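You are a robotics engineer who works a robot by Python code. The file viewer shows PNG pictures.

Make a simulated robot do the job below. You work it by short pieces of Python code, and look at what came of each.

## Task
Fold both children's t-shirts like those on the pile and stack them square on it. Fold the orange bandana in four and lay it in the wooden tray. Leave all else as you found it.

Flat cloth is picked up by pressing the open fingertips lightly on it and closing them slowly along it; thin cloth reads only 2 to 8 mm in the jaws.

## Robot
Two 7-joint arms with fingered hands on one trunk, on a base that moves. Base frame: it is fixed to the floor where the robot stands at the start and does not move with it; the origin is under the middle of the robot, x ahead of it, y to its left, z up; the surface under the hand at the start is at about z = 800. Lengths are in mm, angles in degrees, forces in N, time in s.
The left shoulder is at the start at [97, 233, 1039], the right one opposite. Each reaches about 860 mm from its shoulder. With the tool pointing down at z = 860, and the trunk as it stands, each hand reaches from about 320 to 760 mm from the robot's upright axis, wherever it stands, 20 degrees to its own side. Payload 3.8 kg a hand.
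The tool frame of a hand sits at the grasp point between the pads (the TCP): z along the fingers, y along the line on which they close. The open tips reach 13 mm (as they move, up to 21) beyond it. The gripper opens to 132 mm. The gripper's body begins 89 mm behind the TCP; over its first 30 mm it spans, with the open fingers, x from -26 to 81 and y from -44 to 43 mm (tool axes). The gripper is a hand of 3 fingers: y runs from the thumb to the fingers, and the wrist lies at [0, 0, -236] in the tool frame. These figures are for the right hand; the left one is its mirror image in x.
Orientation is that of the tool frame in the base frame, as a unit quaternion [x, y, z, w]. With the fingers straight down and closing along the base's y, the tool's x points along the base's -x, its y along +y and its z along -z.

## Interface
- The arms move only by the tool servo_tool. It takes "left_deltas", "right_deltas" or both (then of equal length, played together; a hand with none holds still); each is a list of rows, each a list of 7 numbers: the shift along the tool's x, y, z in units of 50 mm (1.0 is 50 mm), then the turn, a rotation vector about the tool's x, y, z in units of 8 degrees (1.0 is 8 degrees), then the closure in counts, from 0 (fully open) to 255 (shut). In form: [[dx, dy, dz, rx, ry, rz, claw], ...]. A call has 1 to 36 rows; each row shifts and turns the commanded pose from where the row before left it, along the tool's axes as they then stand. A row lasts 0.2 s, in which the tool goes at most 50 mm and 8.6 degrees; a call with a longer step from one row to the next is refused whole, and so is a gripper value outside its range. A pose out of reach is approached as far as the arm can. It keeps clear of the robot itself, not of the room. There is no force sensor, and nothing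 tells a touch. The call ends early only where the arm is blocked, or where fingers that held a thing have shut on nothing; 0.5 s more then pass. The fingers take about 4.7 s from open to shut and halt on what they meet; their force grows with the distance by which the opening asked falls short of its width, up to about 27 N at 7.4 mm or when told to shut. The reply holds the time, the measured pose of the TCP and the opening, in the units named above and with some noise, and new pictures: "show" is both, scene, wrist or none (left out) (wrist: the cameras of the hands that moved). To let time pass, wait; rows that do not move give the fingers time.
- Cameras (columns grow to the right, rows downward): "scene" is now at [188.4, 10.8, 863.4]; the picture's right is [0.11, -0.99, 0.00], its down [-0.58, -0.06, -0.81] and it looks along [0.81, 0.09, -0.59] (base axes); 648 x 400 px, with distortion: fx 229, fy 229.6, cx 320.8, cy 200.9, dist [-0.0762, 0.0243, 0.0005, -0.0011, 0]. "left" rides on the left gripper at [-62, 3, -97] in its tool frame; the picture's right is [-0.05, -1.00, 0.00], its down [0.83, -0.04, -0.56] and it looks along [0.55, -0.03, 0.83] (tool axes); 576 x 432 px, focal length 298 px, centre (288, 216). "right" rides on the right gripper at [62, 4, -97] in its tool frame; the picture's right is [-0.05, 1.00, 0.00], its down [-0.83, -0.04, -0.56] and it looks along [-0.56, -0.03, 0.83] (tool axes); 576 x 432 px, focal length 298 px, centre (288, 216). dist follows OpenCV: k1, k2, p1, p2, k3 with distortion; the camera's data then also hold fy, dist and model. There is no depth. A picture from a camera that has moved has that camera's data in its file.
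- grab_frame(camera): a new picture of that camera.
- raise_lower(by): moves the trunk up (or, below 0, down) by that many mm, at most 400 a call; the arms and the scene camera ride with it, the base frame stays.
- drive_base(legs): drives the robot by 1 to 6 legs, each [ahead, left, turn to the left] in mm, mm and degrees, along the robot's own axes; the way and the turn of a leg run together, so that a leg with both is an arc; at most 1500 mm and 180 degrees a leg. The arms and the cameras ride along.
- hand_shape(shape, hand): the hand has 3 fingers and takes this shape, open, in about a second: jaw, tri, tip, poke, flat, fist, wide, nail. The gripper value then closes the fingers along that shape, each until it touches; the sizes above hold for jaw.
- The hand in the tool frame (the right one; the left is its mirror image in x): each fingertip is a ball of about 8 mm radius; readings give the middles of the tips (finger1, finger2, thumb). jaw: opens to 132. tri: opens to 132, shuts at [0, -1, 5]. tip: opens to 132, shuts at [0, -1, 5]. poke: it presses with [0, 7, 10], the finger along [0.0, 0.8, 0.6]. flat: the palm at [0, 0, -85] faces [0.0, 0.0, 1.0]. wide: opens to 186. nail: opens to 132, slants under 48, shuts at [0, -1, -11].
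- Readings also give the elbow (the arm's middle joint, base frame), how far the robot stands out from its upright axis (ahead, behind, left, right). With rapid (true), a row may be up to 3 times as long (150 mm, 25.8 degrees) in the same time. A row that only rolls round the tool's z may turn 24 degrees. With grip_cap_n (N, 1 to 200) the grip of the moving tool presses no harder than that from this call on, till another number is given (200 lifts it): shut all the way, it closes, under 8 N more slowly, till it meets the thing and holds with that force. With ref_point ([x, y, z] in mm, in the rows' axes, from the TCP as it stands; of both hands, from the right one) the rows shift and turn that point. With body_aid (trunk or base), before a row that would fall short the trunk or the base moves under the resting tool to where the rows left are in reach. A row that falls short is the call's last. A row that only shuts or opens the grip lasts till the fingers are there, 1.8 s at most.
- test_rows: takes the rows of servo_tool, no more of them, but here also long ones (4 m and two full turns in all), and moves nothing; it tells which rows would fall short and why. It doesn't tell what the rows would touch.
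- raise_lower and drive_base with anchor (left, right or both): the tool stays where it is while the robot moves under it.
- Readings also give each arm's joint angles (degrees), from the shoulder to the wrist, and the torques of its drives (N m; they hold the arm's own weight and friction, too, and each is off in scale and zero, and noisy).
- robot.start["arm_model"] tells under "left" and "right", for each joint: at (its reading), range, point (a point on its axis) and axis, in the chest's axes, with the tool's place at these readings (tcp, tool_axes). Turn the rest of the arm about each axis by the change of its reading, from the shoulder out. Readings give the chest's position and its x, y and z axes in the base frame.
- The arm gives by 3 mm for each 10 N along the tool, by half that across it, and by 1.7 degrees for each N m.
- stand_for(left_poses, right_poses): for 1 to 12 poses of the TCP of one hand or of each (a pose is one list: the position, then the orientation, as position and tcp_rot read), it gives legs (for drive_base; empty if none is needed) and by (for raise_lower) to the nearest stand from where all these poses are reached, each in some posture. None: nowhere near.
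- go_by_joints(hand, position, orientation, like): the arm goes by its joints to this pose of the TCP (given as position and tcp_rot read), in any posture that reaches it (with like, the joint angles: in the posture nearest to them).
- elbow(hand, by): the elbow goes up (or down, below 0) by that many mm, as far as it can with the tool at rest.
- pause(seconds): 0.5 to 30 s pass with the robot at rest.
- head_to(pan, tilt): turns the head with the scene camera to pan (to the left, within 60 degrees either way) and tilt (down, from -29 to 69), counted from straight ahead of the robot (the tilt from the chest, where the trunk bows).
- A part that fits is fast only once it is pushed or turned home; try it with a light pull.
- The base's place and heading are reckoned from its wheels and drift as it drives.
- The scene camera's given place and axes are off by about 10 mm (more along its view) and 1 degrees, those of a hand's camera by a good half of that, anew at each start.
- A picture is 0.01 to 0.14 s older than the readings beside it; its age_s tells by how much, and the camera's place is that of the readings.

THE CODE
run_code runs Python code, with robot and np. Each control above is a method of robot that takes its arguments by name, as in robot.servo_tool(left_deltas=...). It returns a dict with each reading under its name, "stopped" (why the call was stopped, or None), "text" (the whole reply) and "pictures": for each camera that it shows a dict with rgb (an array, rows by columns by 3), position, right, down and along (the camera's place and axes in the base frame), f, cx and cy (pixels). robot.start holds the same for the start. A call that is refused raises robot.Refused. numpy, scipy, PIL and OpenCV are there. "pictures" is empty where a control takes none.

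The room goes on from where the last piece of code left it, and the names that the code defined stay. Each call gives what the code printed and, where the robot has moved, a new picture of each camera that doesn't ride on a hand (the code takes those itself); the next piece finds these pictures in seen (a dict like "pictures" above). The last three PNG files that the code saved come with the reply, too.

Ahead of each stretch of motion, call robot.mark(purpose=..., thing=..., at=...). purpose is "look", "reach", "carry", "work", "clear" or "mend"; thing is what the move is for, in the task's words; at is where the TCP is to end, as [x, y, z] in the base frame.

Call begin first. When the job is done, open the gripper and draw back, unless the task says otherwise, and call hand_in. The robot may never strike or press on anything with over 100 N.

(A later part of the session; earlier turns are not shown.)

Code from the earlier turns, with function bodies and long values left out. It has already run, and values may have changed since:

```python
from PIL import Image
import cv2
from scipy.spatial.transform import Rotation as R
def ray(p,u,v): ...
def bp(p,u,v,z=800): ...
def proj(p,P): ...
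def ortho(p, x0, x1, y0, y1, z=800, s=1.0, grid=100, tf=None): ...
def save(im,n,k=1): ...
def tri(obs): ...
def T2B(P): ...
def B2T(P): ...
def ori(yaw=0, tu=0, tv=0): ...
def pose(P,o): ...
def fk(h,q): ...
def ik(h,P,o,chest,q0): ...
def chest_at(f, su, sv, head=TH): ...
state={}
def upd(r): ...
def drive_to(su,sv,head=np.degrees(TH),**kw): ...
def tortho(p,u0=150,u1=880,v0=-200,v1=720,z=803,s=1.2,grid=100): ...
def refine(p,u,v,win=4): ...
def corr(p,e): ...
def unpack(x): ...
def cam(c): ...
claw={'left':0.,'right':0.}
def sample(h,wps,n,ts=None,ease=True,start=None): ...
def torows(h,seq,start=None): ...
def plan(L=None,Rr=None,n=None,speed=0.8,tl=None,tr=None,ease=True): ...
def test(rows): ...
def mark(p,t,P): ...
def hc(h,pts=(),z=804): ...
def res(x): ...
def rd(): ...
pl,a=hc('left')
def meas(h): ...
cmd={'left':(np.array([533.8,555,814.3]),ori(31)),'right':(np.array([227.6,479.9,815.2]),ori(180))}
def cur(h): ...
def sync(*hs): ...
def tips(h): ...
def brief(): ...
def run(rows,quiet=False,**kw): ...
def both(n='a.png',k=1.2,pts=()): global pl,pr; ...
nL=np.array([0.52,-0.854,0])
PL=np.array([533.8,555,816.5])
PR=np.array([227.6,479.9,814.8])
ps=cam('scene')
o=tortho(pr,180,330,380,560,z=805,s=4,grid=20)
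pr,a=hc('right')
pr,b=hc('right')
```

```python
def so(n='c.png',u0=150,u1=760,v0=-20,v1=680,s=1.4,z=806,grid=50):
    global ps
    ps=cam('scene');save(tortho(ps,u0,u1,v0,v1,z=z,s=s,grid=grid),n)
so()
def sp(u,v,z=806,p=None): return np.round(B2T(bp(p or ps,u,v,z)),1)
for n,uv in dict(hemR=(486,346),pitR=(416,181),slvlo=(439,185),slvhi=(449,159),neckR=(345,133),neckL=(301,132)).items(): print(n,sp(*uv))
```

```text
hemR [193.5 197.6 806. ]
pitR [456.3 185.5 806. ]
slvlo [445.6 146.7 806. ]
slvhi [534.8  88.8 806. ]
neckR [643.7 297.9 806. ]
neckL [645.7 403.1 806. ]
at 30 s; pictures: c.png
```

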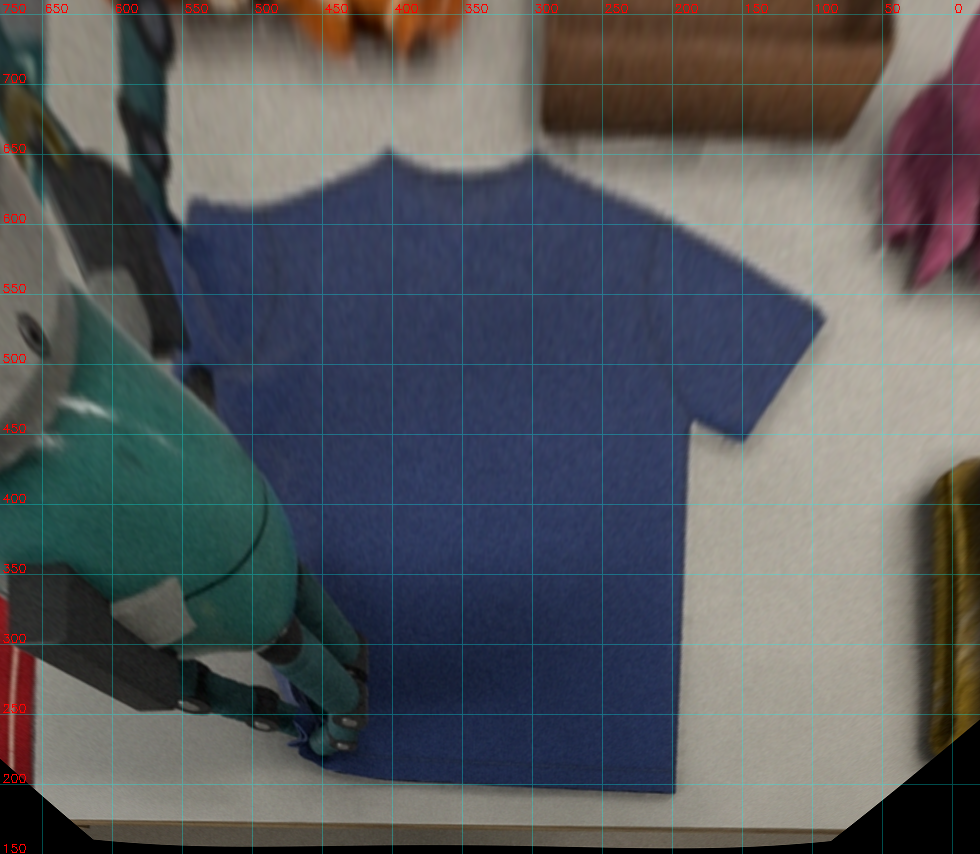

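```python
mark('mend','blue t-shirt, left hem corner',[233,485,835])
r=run(plan(Rr=[([233,449,812],)],n=3),quiet=True)
r=run(plan(Rr=[([233,483,812.5],ori(180,-2),125)],n=14,ease=False),quiet=True);rd()
pr,a=hc('right')
r=run(plan(Rr=[([233,484,828],None,125),([235,500,850],ori(225),150),([238,512,850],ori(270),175)],speed=1.2))
pr,b=hc('right');save(np.hstack([a,b]),'a.png',1.2);print(state['right_fingertips'])
save(tortho(pr,170,330,400,570,z=804,s=4,grid=20),'b.png')
```

```text
l [541.3 542.4 835.5] tipz [3.5, 3.1, 0.8] gap 5.7 tq [18.61, 5.73, 4.65, 0.56, 0.02, 0.0, 0.01]
   r [232.7 483.1 815.4] tipz [4.4, 5.2, 4.0] gap 74.7 tq [12.99, 0.64, 4.87, 1.83, -0.23, -0.33, -0.02]
left [541.6 542.6 835.4] off [ 0.  -0.1  0.1] 0.0 gap 5.7 q [ 80.  30. -68.  43. -99.  81. -32.]
right [237.7 512.1 849.8] off [-0.3  0.1 -0.2] 0.4 gap 40.5 q [ 95.   5. -87.  86. -96.  77. -78.]
base [-66. 360.] -20.4 stopped None t 37.7
[[11.3, 27.8, 5.1], [-12.1, 29.1, 6.0], [0.2, -28.2, 3.5]]
at 38 s; pictures: scene, a.png, b.png
```

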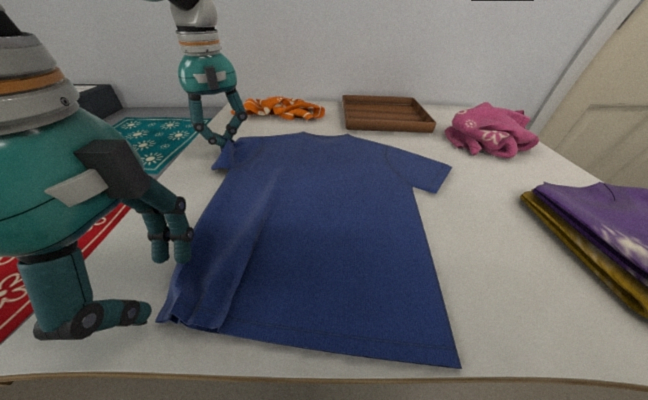

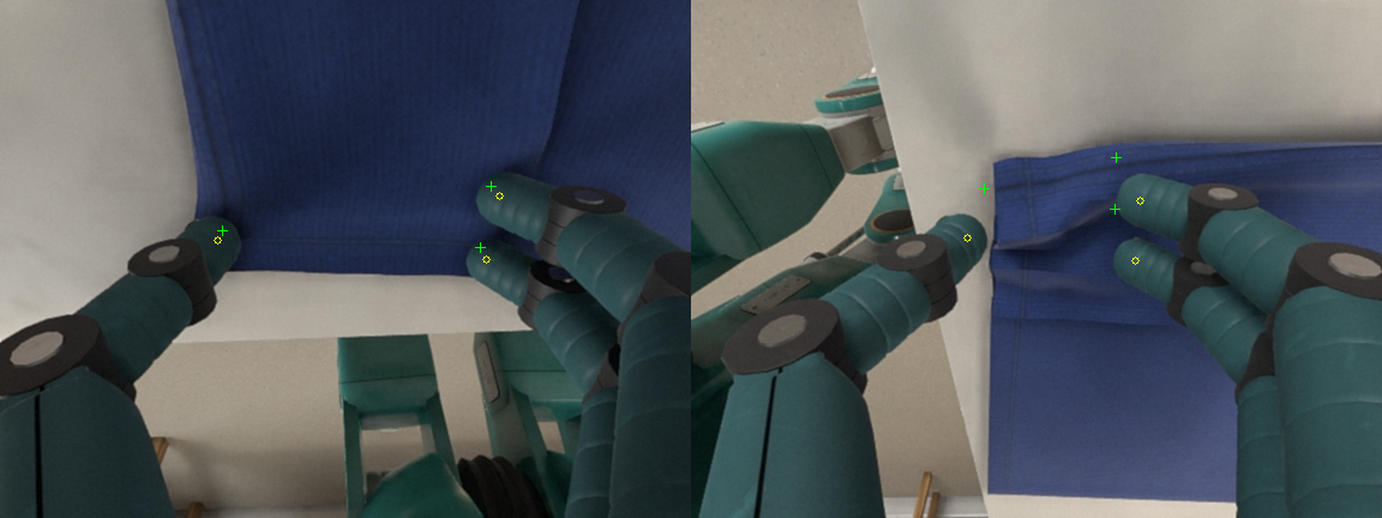

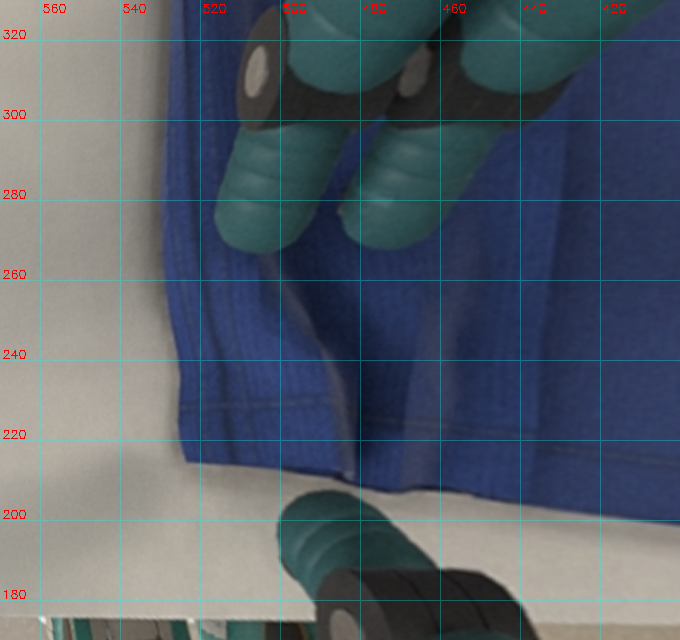

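```python
so();save(ps['rgb'][110:390,120:500],'a.png',3)
for n,uv in dict(hemR=(461,368),hemL=(156,321),pitR=(412,186),slvlo=(436,193),slvhi=(452,165),neckR=(347,133),neckL=(303,132)).items(): print(n,sp(*uv))
```

```text
hemR [176.4 230.4 806. ]
hemL [216.1 524.8 806. ]
pitR [441.4 197.5 806. ]
slvlo [423.2 161.1 806. ]
slvhi [511.9  92.5 806. ]
neckR [643.8 293.1 806. ]
neckL [645.7 398.4 806. ]
at 38 s; pictures: c.png, a.png
```

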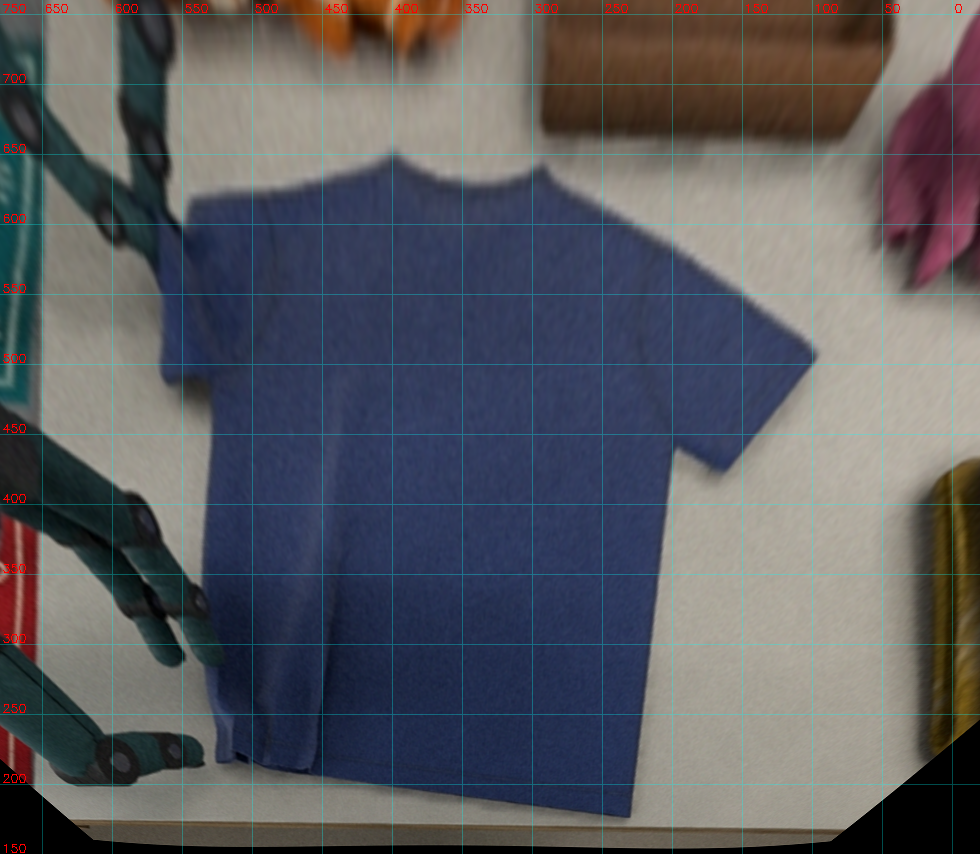

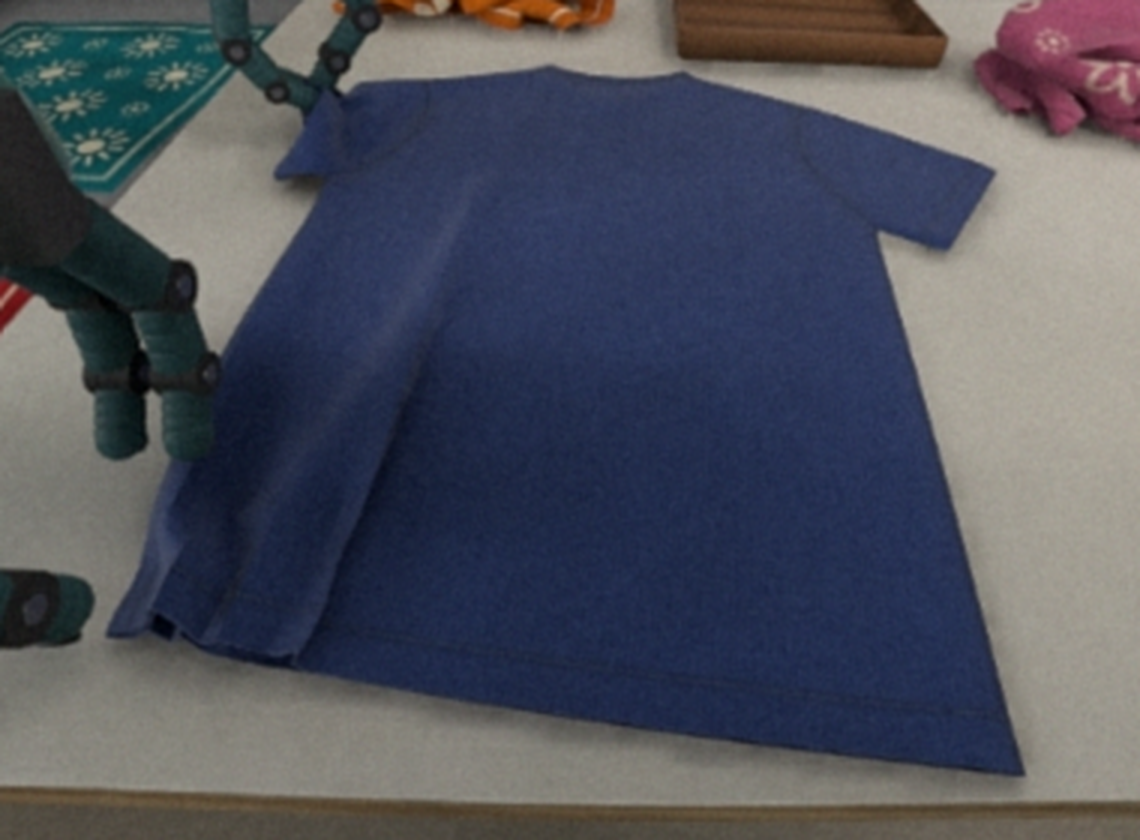

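```python
def lev(o,a=-2.5): return o*R.from_euler('x',a,degrees=True)
mark('mend','blue t-shirt, left hem corner',[244,511,828])
o=lev(ori(270))
r=run(plan(Rr=[([244,511,825],o,188),([244,511,813],)],n=5),quiet=True);rd()
pr,a=hc('right')
r=run(plan(Rr=[([246,511,811],None,255)],n=10,ease=False),quiet=True);rd()
r=run(plan(Rr=[([246,510,830],)],n=3))
pr,b=hc('right');save(np.hstack([a,b]),'a.png',1.2);print(state['right_fingertips'])
```

```text
l [541.2 542.5 835. ] tipz [3.5, 3.1, 0.8] gap 5.7 tq [17.98, 5.47, 4.72, 0.54, 0.03, -0.01, 0.05]
   r [243.1 511.3 816.6] tipz [5.4, 5.2, 3.2] gap 36.3 tq [13.49, 2.06, 4.58, 0.9, -0.79, -0.47, 0.09]
   l [541.6 542.6 835.3] tipz [3.5, 3.1, 0.8] gap 5.7 tq [18.61, 5.88, 4.85, 0.24, 0.07, -0.04, -0.05]
   r [246.  511.4 813.4] tipz [3.2, 3.2, 0.2] gap 8.4 tq [13.44, 1.32, 5.58, 1.37, -0.04, -0.18, -0.06]
left [541.8 542.8 835.6] off [0.3 0.1 0.3] 0.0 gap 5.7 q [ 80.  30. -68.  43. -99.  81. -32.]
right [246.3 510.1 830.5] off [0.3 0.1 0.5] 0.2 gap 7.2 q [ 94.   4. -90.  86. -99.  75. -78.]
base [-66. 360.] -20.4 stopped None t 43.9
[[12.3, 7.9, 3.2], [-11.7, 7.4, 3.2], [0.2, -5.0, 0.2]]
at 44 s; pictures: scene, a.png
```

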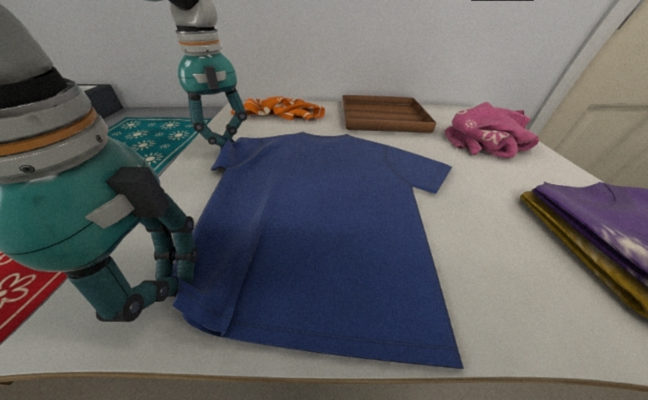

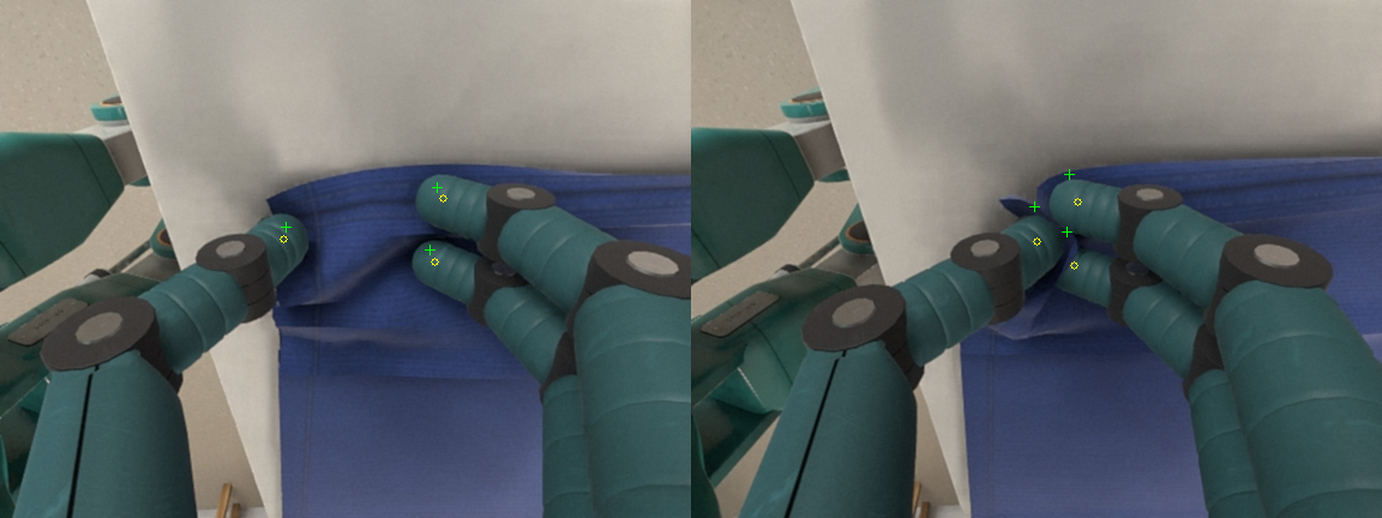

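```python
mark('work','blue t-shirt, fold left side in',[545,445,930])
rows=plan(L=[([543,515,890],ori(20,4,-6)),([545,450,932],ori(3,10,-16))],Rr=[([246,503,865],ori(270,3)),([244,488,897],ori(268,12))],n=10)
r=run(rows)
ps=cam('scene');both('a.png');save(ps['rgb'][60:390,100:500],'b.png',2.5)
```

```text
left [544.7 449.7 932.3] off [-0.3 -0.3  0.3] 0.2 gap 5.7 q [  90.   29.  -75.   65. -110.   84.  -32.]
right [244.2 488.6 897.4] off [0.2 0.6 0.4] 0.2 gap 7.2 q [ 93.  19. -82. 103. -99.  70. -74.]
base [-66. 360.] -20.3 stopped None t 46.3
at 46 s; pictures: scene, a.png, b.png
```

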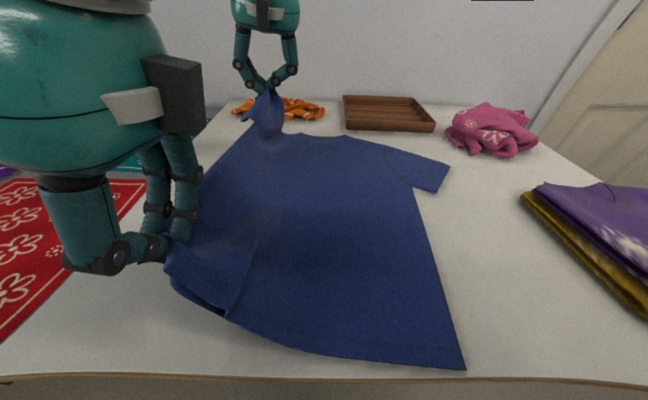

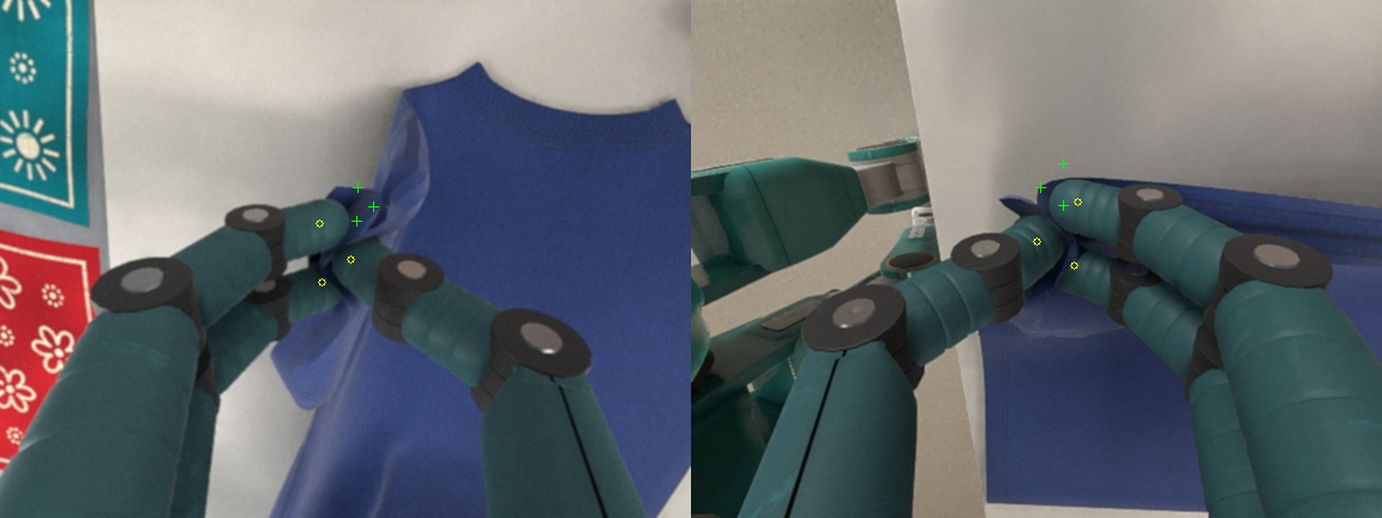

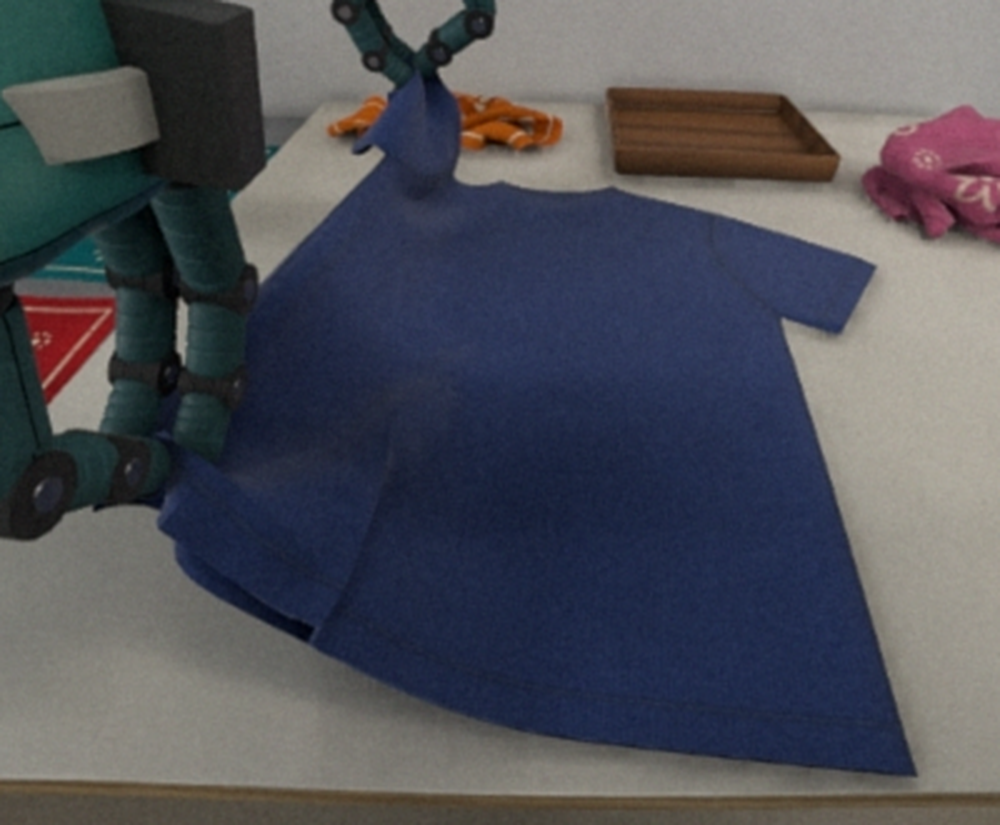

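```python
mark('work','blue t-shirt, fold left side in',[545,430,975])
r=run(plan(L=[([545,432,975],ori(0,10,-16))],Rr=[([250,462,965],ori(268,12))],n=6))
ps=cam('scene');both('a.png');save(ps['rgb'][20:390,100:500],'b.png',2.5)
```

```text
left [544.3 432.1 974.7] off [-0.7  0.1 -0.3] 0.2 gap 5.7 q [  95.   28.  -74.   64. -108.   88.  -35.]
right [250.5 462.3 965.4] off [0.5 0.3 0.4] 0.2 gap 7.2 q [ 98.  26. -76. 108. -91.  75. -75.]
base [-66. 360.] -20.3 stopped None t 48.2
at 48 s; pictures: scene, a.png, b.png
```

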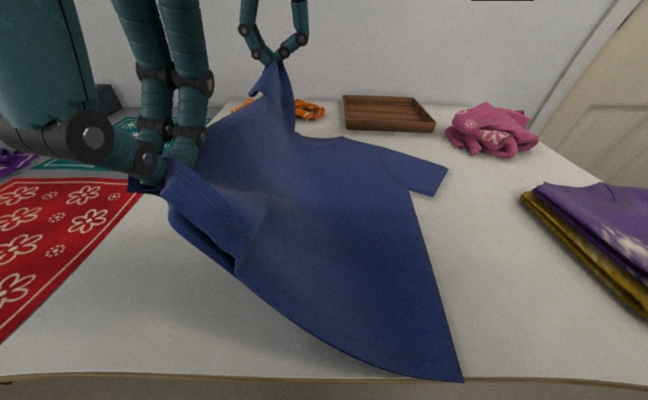

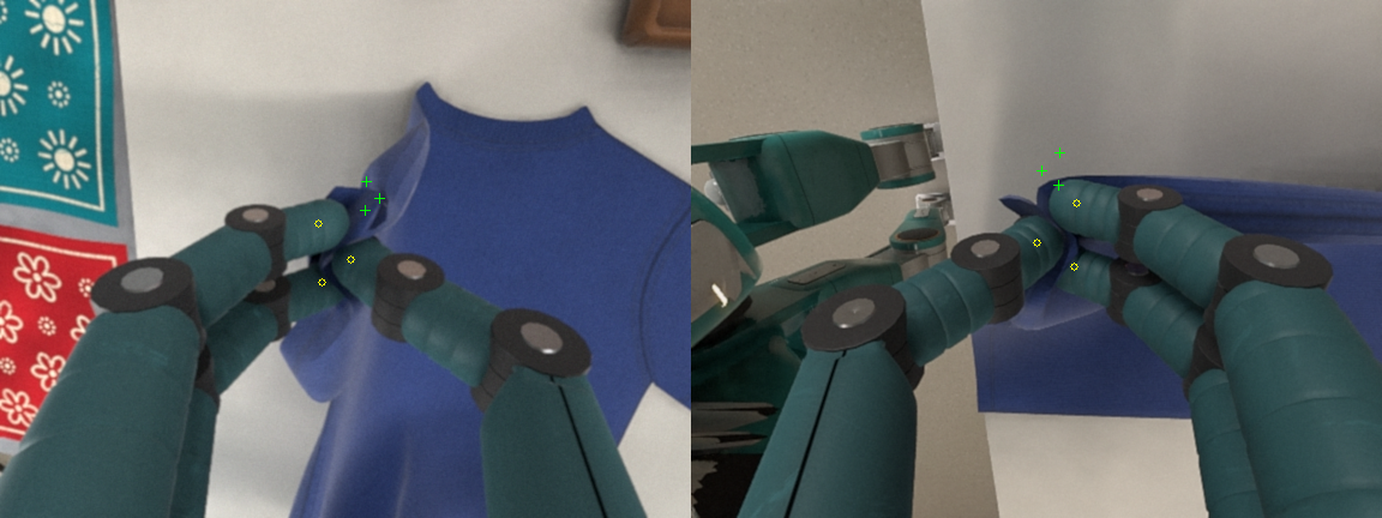

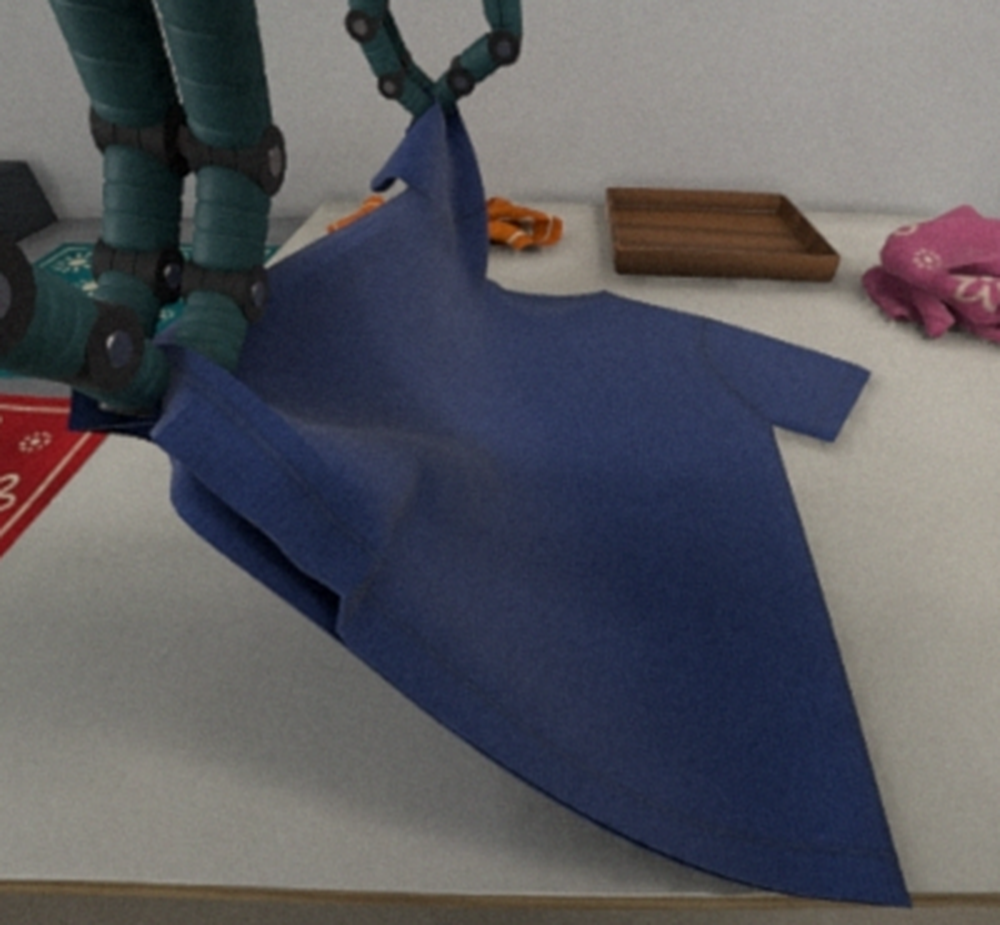

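```python
mark('mend','blue t-shirt, square it on the table',[556,597,840])
r=run(plan(L=[([552,520,925],ori(15,4,-8)),([558,580,860],ori(28,0,-4)),([560,600,838],ori(31,0,-2))],Rr=[([255,500,910],ori(270,4)),([256,528,858],ori(270,0)),([258,540,836],ori(270,0))],n=14))
so();both('a.png')
```

```text
left [559.3 599.8 838. ] off [-0.7 -0.2  0. ] 0.4 gap 5.7 q [ 79.  34. -69.  39. -98.  78. -39.]
right [258.5 540.5 836.3] off [0.5 0.5 0.3] 0.3 gap 6.9 q [ 95.  -1. -88.  75. -94.  75. -85.]
base [-66. 360.] -20.4 stopped None t 51.6
at 52 s; pictures: scene, c.png, a.png
```

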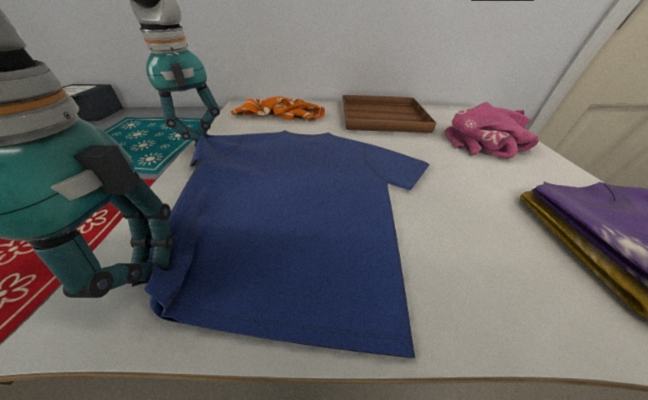

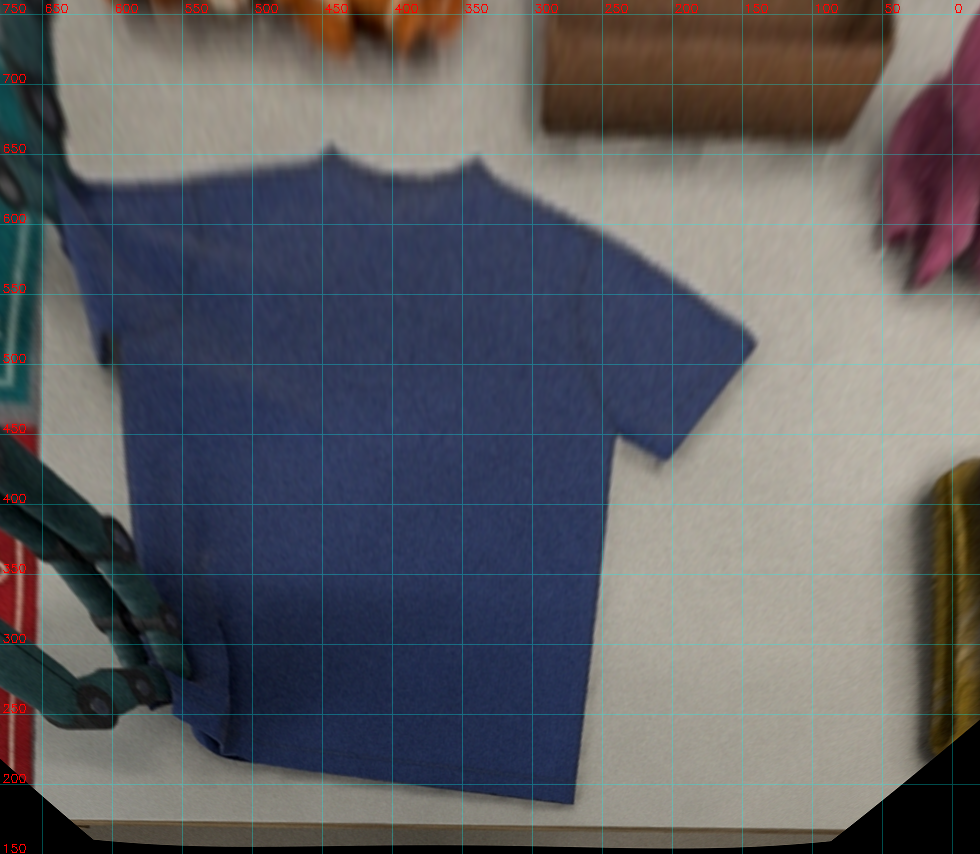

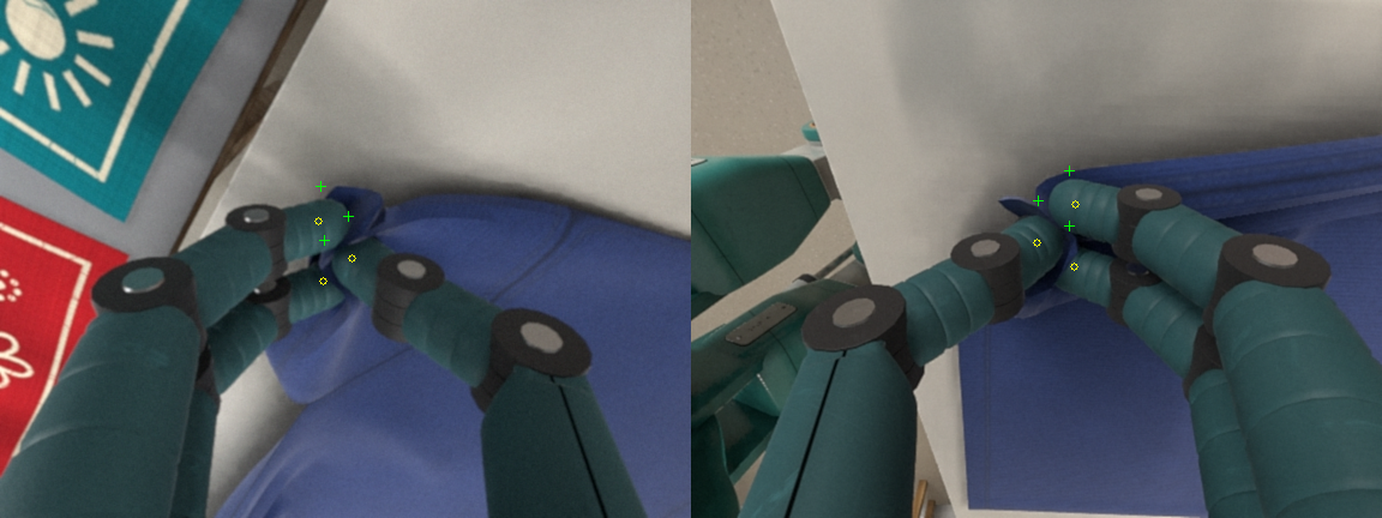

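```python
def frame(o,ang):
    a=np.radians(ang);A=np.array([np.cos(a),np.sin(a),0]);B=np.array([-np.sin(a),np.cos(a),0])
    return lambda x,y,z: np.r_[o,0]+A*x+B*y+[0,0,z]
SF=frame([186,271],-6.7);dl=np.array([0,-5,0])
mark('work','blue t-shirt, fold left side in',SF(338,147,828))
rows=plan(L=[(SF(335,335,885)+dl,ori(20,4,-6)),(SF(338,262,918)+dl,ori(0,10,-15)),(SF(338,190,888)+dl,ori(-18,16,-20)),(SF(338,147,830)+dl,ori(-30,22,-22))],
 Rr=[(SF(40,268,852),ori(268,6)),(SF(38,250,866),ori(266,18)),(SF(36,228,856),ori(264,30)),(SF(34,212,832),ori(263,38))],n=18,tl=[.25,.5,.75,1],tr=[.25,.5,.75,1])
r=run(rows)
so();both('a.png')
```

```text
left [538.9 372.4 830.7] off [ 0.  -0.1  0.7] 0.2 gap 5.7 q [  89.    3.  -90.   40. -118.   78.  -59.]
right [245.  477.3 832.7] off [ 0.5 -0.3  0.7] 0.4 gap 6.6 q [  73.   32.  -85.  112. -121.   43.  -72.]
base [-66. 360.] -20.4 stopped None t 55.9
at 56 s; pictures: scene, c.png, a.png
```

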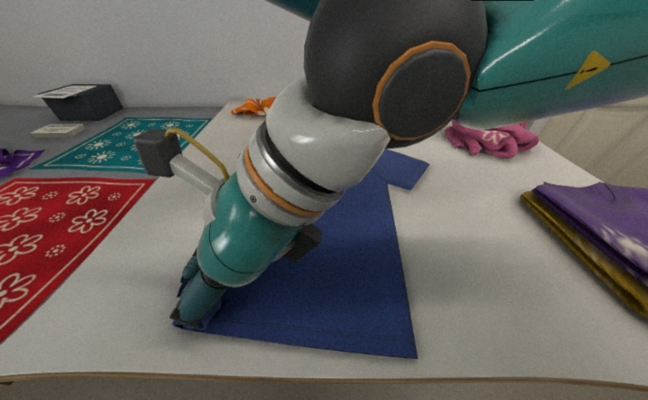

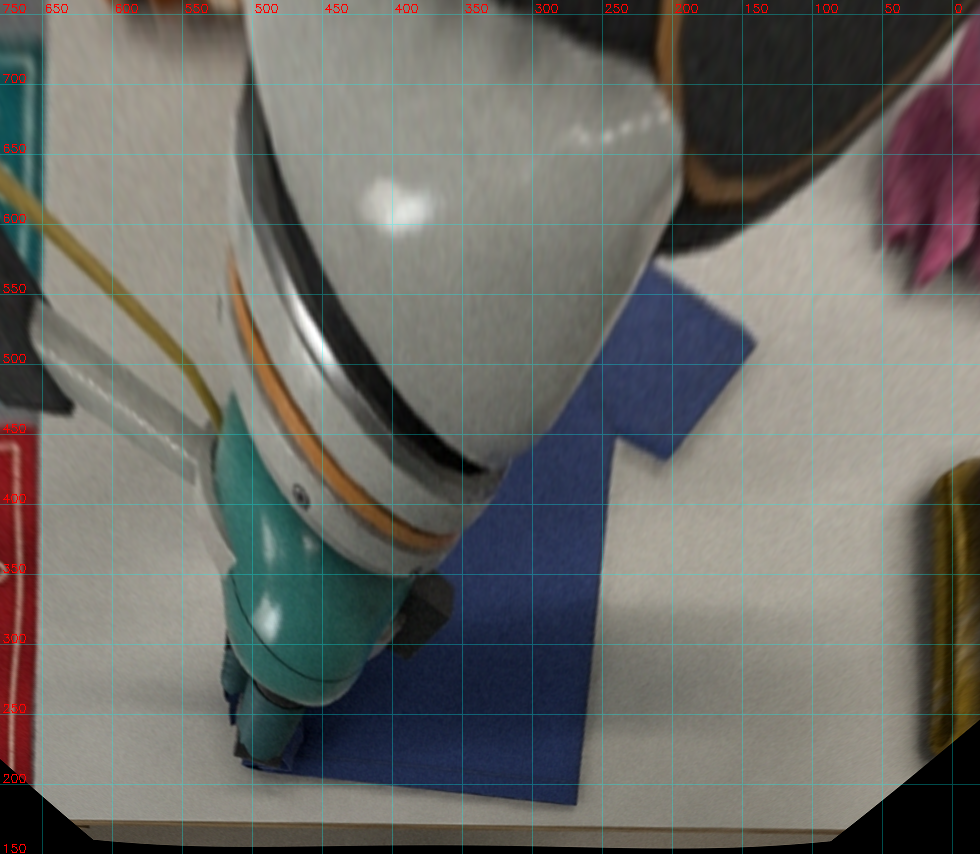

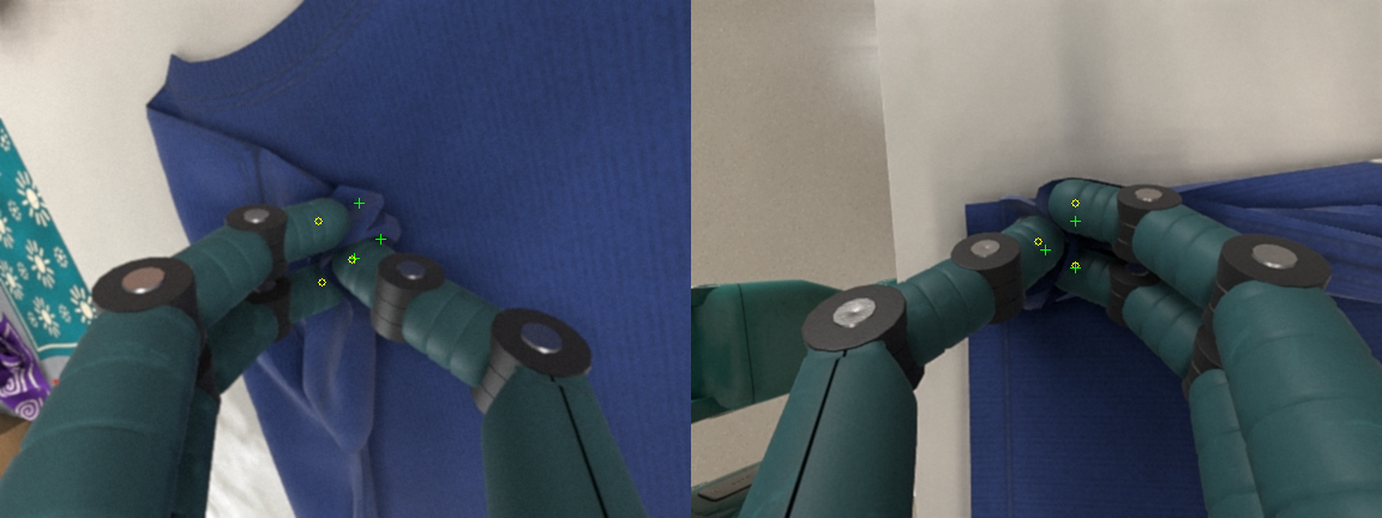

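```python
save(tortho(pl,380,700,280,580,z=808,s=2.5,grid=25),'a.png');save(tortho(pr,170,400,360,580,z=805,s=3,grid=25),'b.png')
print([SF(a,257.5,0) for a in(0,150,300,430)])
```

```text
[array([216. , 526.7,   0. ]), array([365. , 509.2,   0. ]), array([514. , 491.7,   0. ]), array([643.1, 476.6,   0. ])]
at 56 s; pictures: a.png, b.png
```

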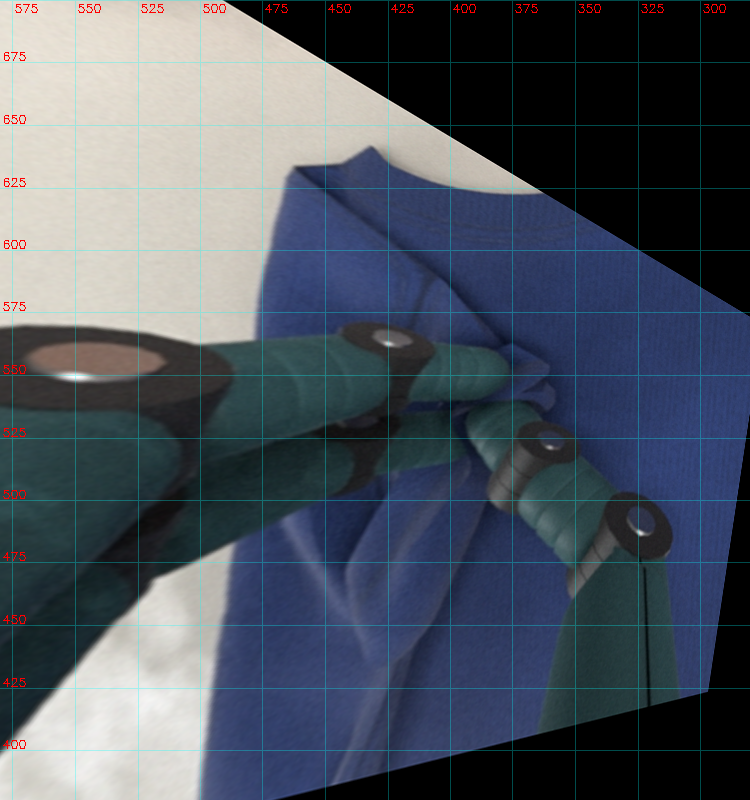

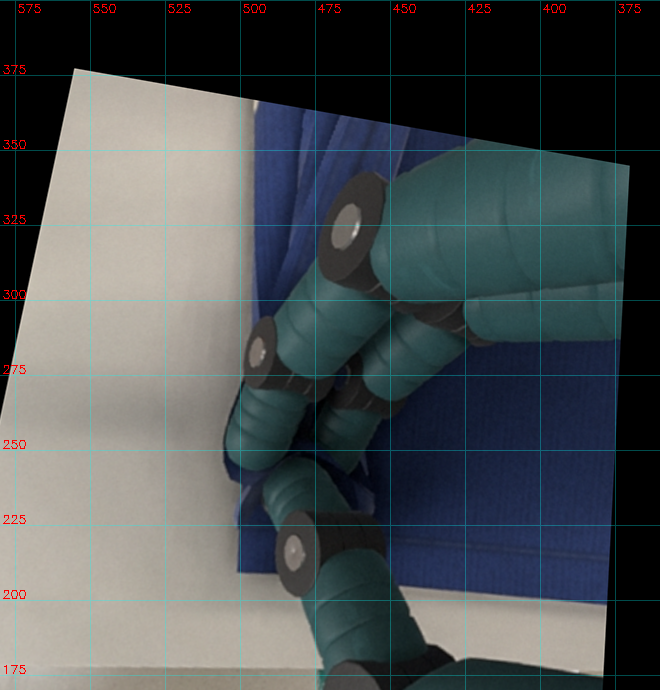

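```python
mark('clear','blue t-shirt, left flap',[243,450,880])
rows=plan(L=[([540,378,834],None,255),([540,376,838],None,255),([540,368,842],None,175),([535,345,852],None,165),([520,340,910],ori(-15,12,-15),165)],
  Rr=[([246,503,848],ori(263,48),255),([243,497,842],ori(263,62),255),([241,482,838],ori(263,62),180),([238,450,840],ori(263,60),165),([240,400,890],ori(263,35),165)],n=22,tl=[.15,.3,.62,.8,1],tr=[.15,.3,.62,.8,1],ease=False)
t=robot.test_rows(left_deltas=rows['left'],right_deltas=rows['right']);print(t['text'][:300])
if 'every row' in t['text']:
    r=run(rows);so();both('a.png')
```

```text
every row is in reach
left fingertips at the last pose, as now bent (base frame): [[621.0, 131.0, 910.0], [602.0, 144.0, 906.0], [605.0, 128.0, 908.0]]
right fingertips at the last pose, as now bent (base frame): [[379.0, 295.0, 895.0], [369.0, 278.0, 881.0], [363.0, 291.0, 890.0]]
left [519.7 339.4 909.7] off [-0.3 -0.6 -0.3] 0.4 gap 44.7 q [  95.   11.  -79.   50. -109.   85.  -45.]
right [239.8 400.  890.7] off [-0.2 -0.   0.7] 0.3 gap 45.3 q [  79.   48.  -84.  127. -113.   44.  -73.]
base [-66. 360.] -20.4 stopped None t 61.1
at 61 s; pictures: scene, c.png, a.png
```

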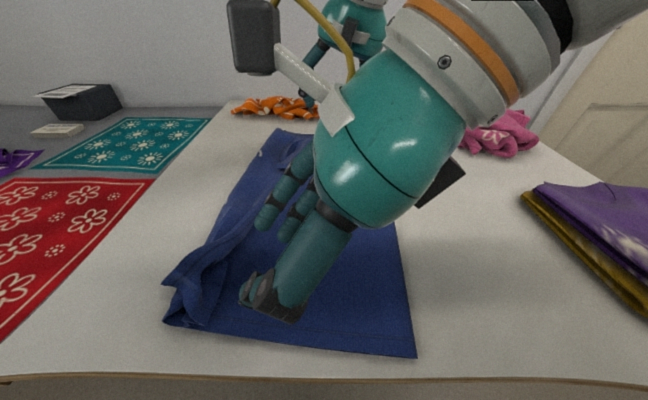

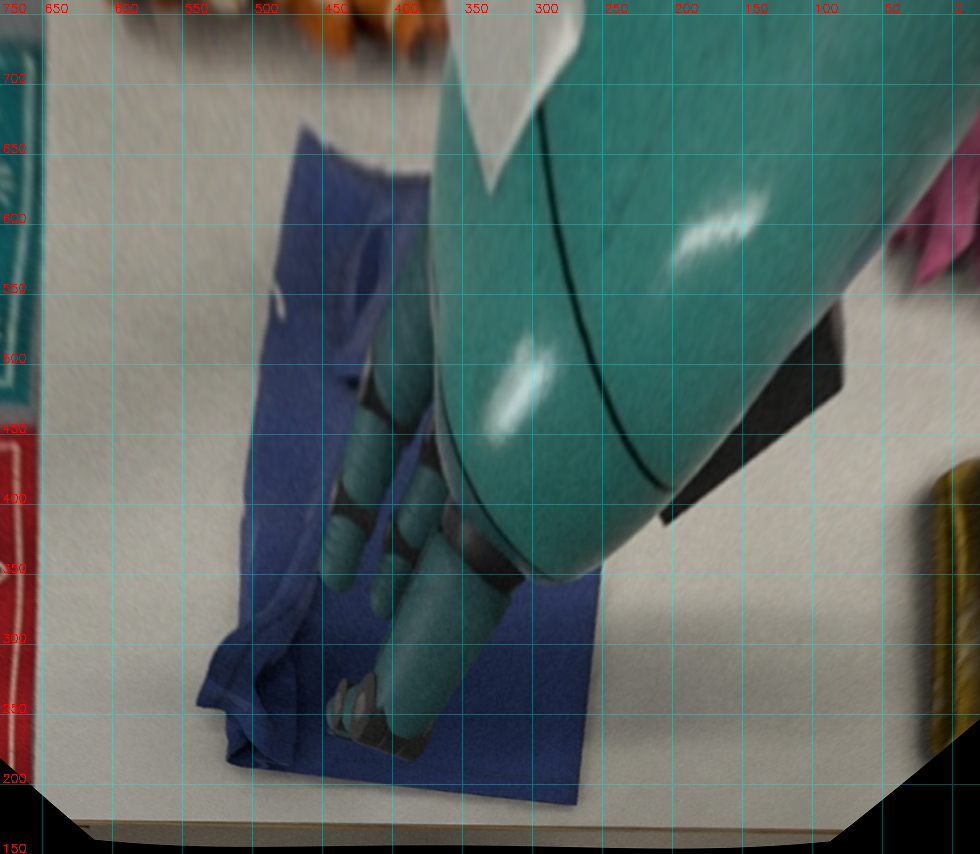

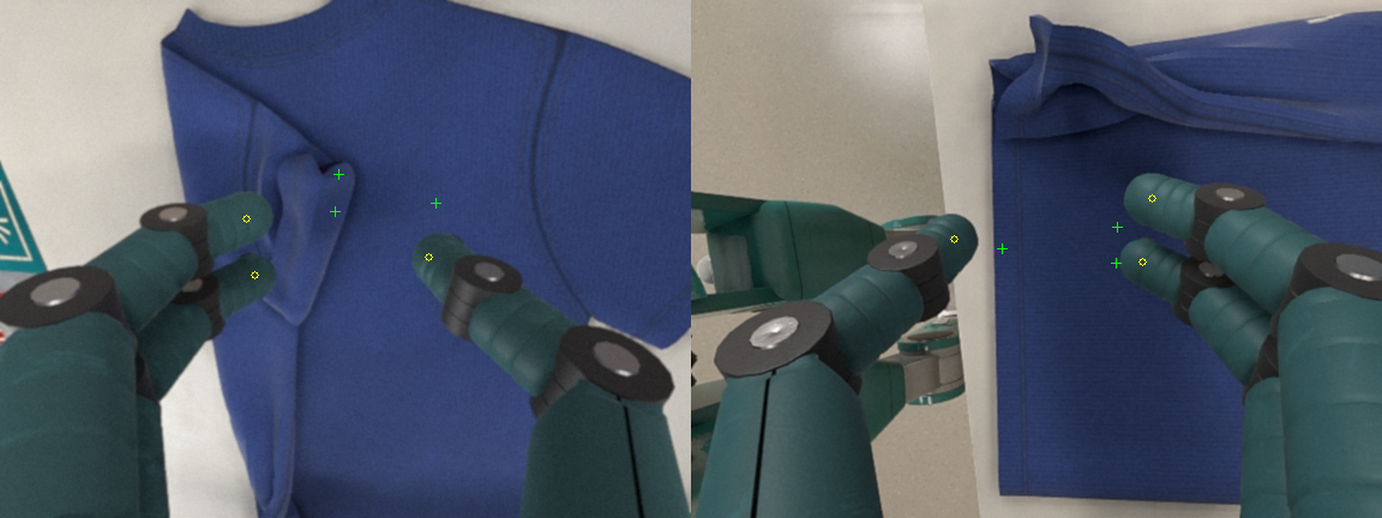

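```python
def crop(p,u0,u1,v0,v1,k,step=10):
    im=np.array(Image.fromarray(p['rgb'][v0:v1,u0:u1]).resize(((u1-u0)*k,(v1-v0)*k),Image.BICUBIC))
    im=(255*(im/255.)**0.75).astype(np.uint8).copy()
    for u in range((u0//step+1)*step,u1,step):
        x=int((u-u0+.5)*k);cv2.line(im,(x,0),(x,6),(255,255,0),1)
        if u%(2*step)==0: cv2.putText(im,str(u),(x-12,18),0,0.4,(255,255,0),1)
    for v in range((v0//step+1)*step,v1,step):
        y=int((v-v0+.5)*k);cv2.line(im,(0,y),(6,y),(255,255,0),1)
        if v%(2*step)==0: cv2.putText(im,str(v),(8,y+4),0,0.4,(255,255,0),1)
    return im
def cat(*ims,ax=1):
    m=max(i.shape[1-ax] for i in ims)
    return np.concatenate([np.pad(i,((0,m-i.shape[0]),(0,0),(0,0)) if ax==1 else ((0,0),(0,m-i.shape[1]),(0,0))) for i in ims],ax)
save(cat(crop(pr,235,440,0,135,4),crop(ps,150,260,220,345,5)),'a.png')
def tT(*o):
    X,e=tri(o);return np.round(B2T(X),1),e
print(tT((pr,283,12),(ps,161,284)),tT((pr,249,50),(ps,162,321)))
```

```text
(array([240.8, 516.5, 835.1]), [array([-0.3, -1.9]), array([1. , 0.3])]) (array([214.2, 513.1, 811.2]), [array([-0.5, -2.1]), array([1.4, 0.2])])
at 61 s; pictures: a.png
```

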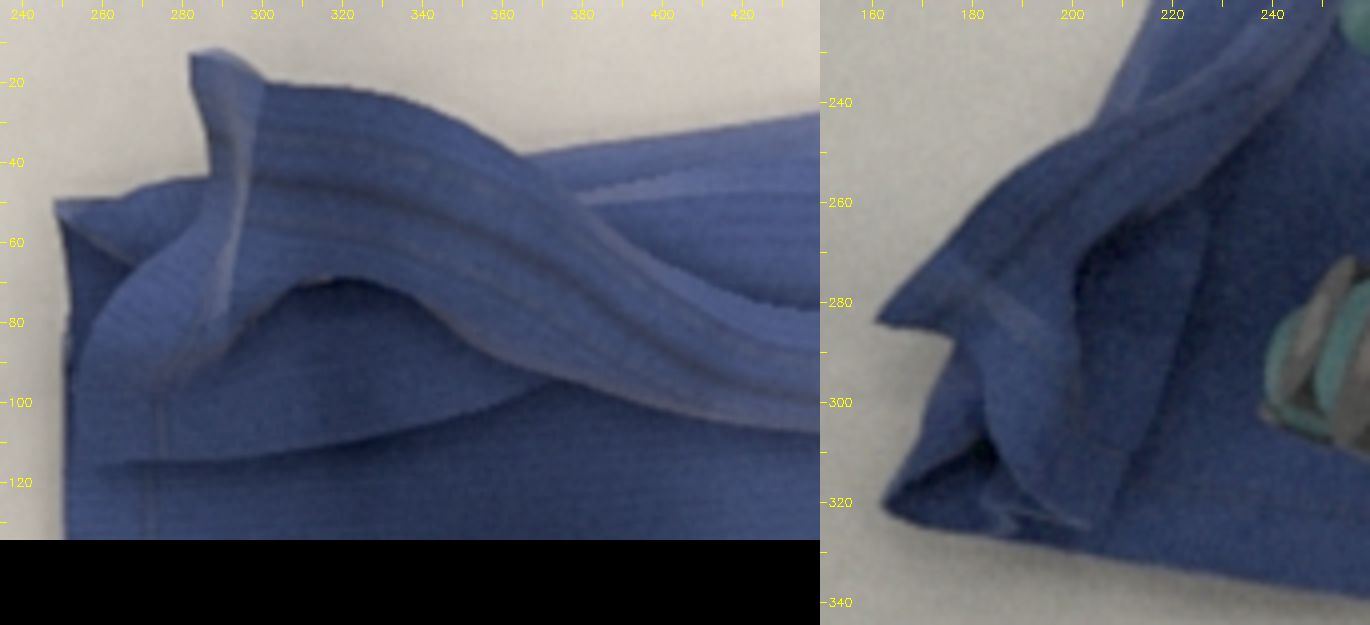

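```python
mark('mend','blue t-shirt, left hem corner',[252,540,875])
rows=plan(L=[([400,470,930],ori(-5,-10,-6),185),([252,540,875],ori(0,-35,0),198)],Rr=[([330,290,920],ori(210,15),185),([500,185,880],ori(150,0),200)],speed=1.15)
t=robot.test_rows(left_deltas=rows['left'],right_deltas=rows['right']);print(t['text'][:300])
if 'every row' in t['text']:
    r=run(rows);so();both('a.png',pts=[[240.8,516.5,835.1]])
```

```text
every row is in reach
left fingertips at the last pose, as now bent (base frame): [[447.0, 432.0, 853.0], [425.0, 440.0, 852.0], [418.0, 388.0, 890.0]]
right fingertips at the last pose, as now bent (base frame): [[517.0, -34.0, 876.0], [502.0, -15.0, 876.0], [559.0, 16.0, 877.0]]
left [252.1 540.3 875.5] off [0.1 0.3 0.5] 0.2 gap 30.0 q [ 41.  81. -52. 127. -82.  50. -46.]
right [500.6 185.3 881.5] off [0.6 0.3 1.5] 0.1 gap 28.2 q [ 89.  43. -86.  68. -84.  76. -18.]
base [-66. 360.] -20.4 stopped None t 65.4
at 65 s; pictures: scene, c.png, a.png
```

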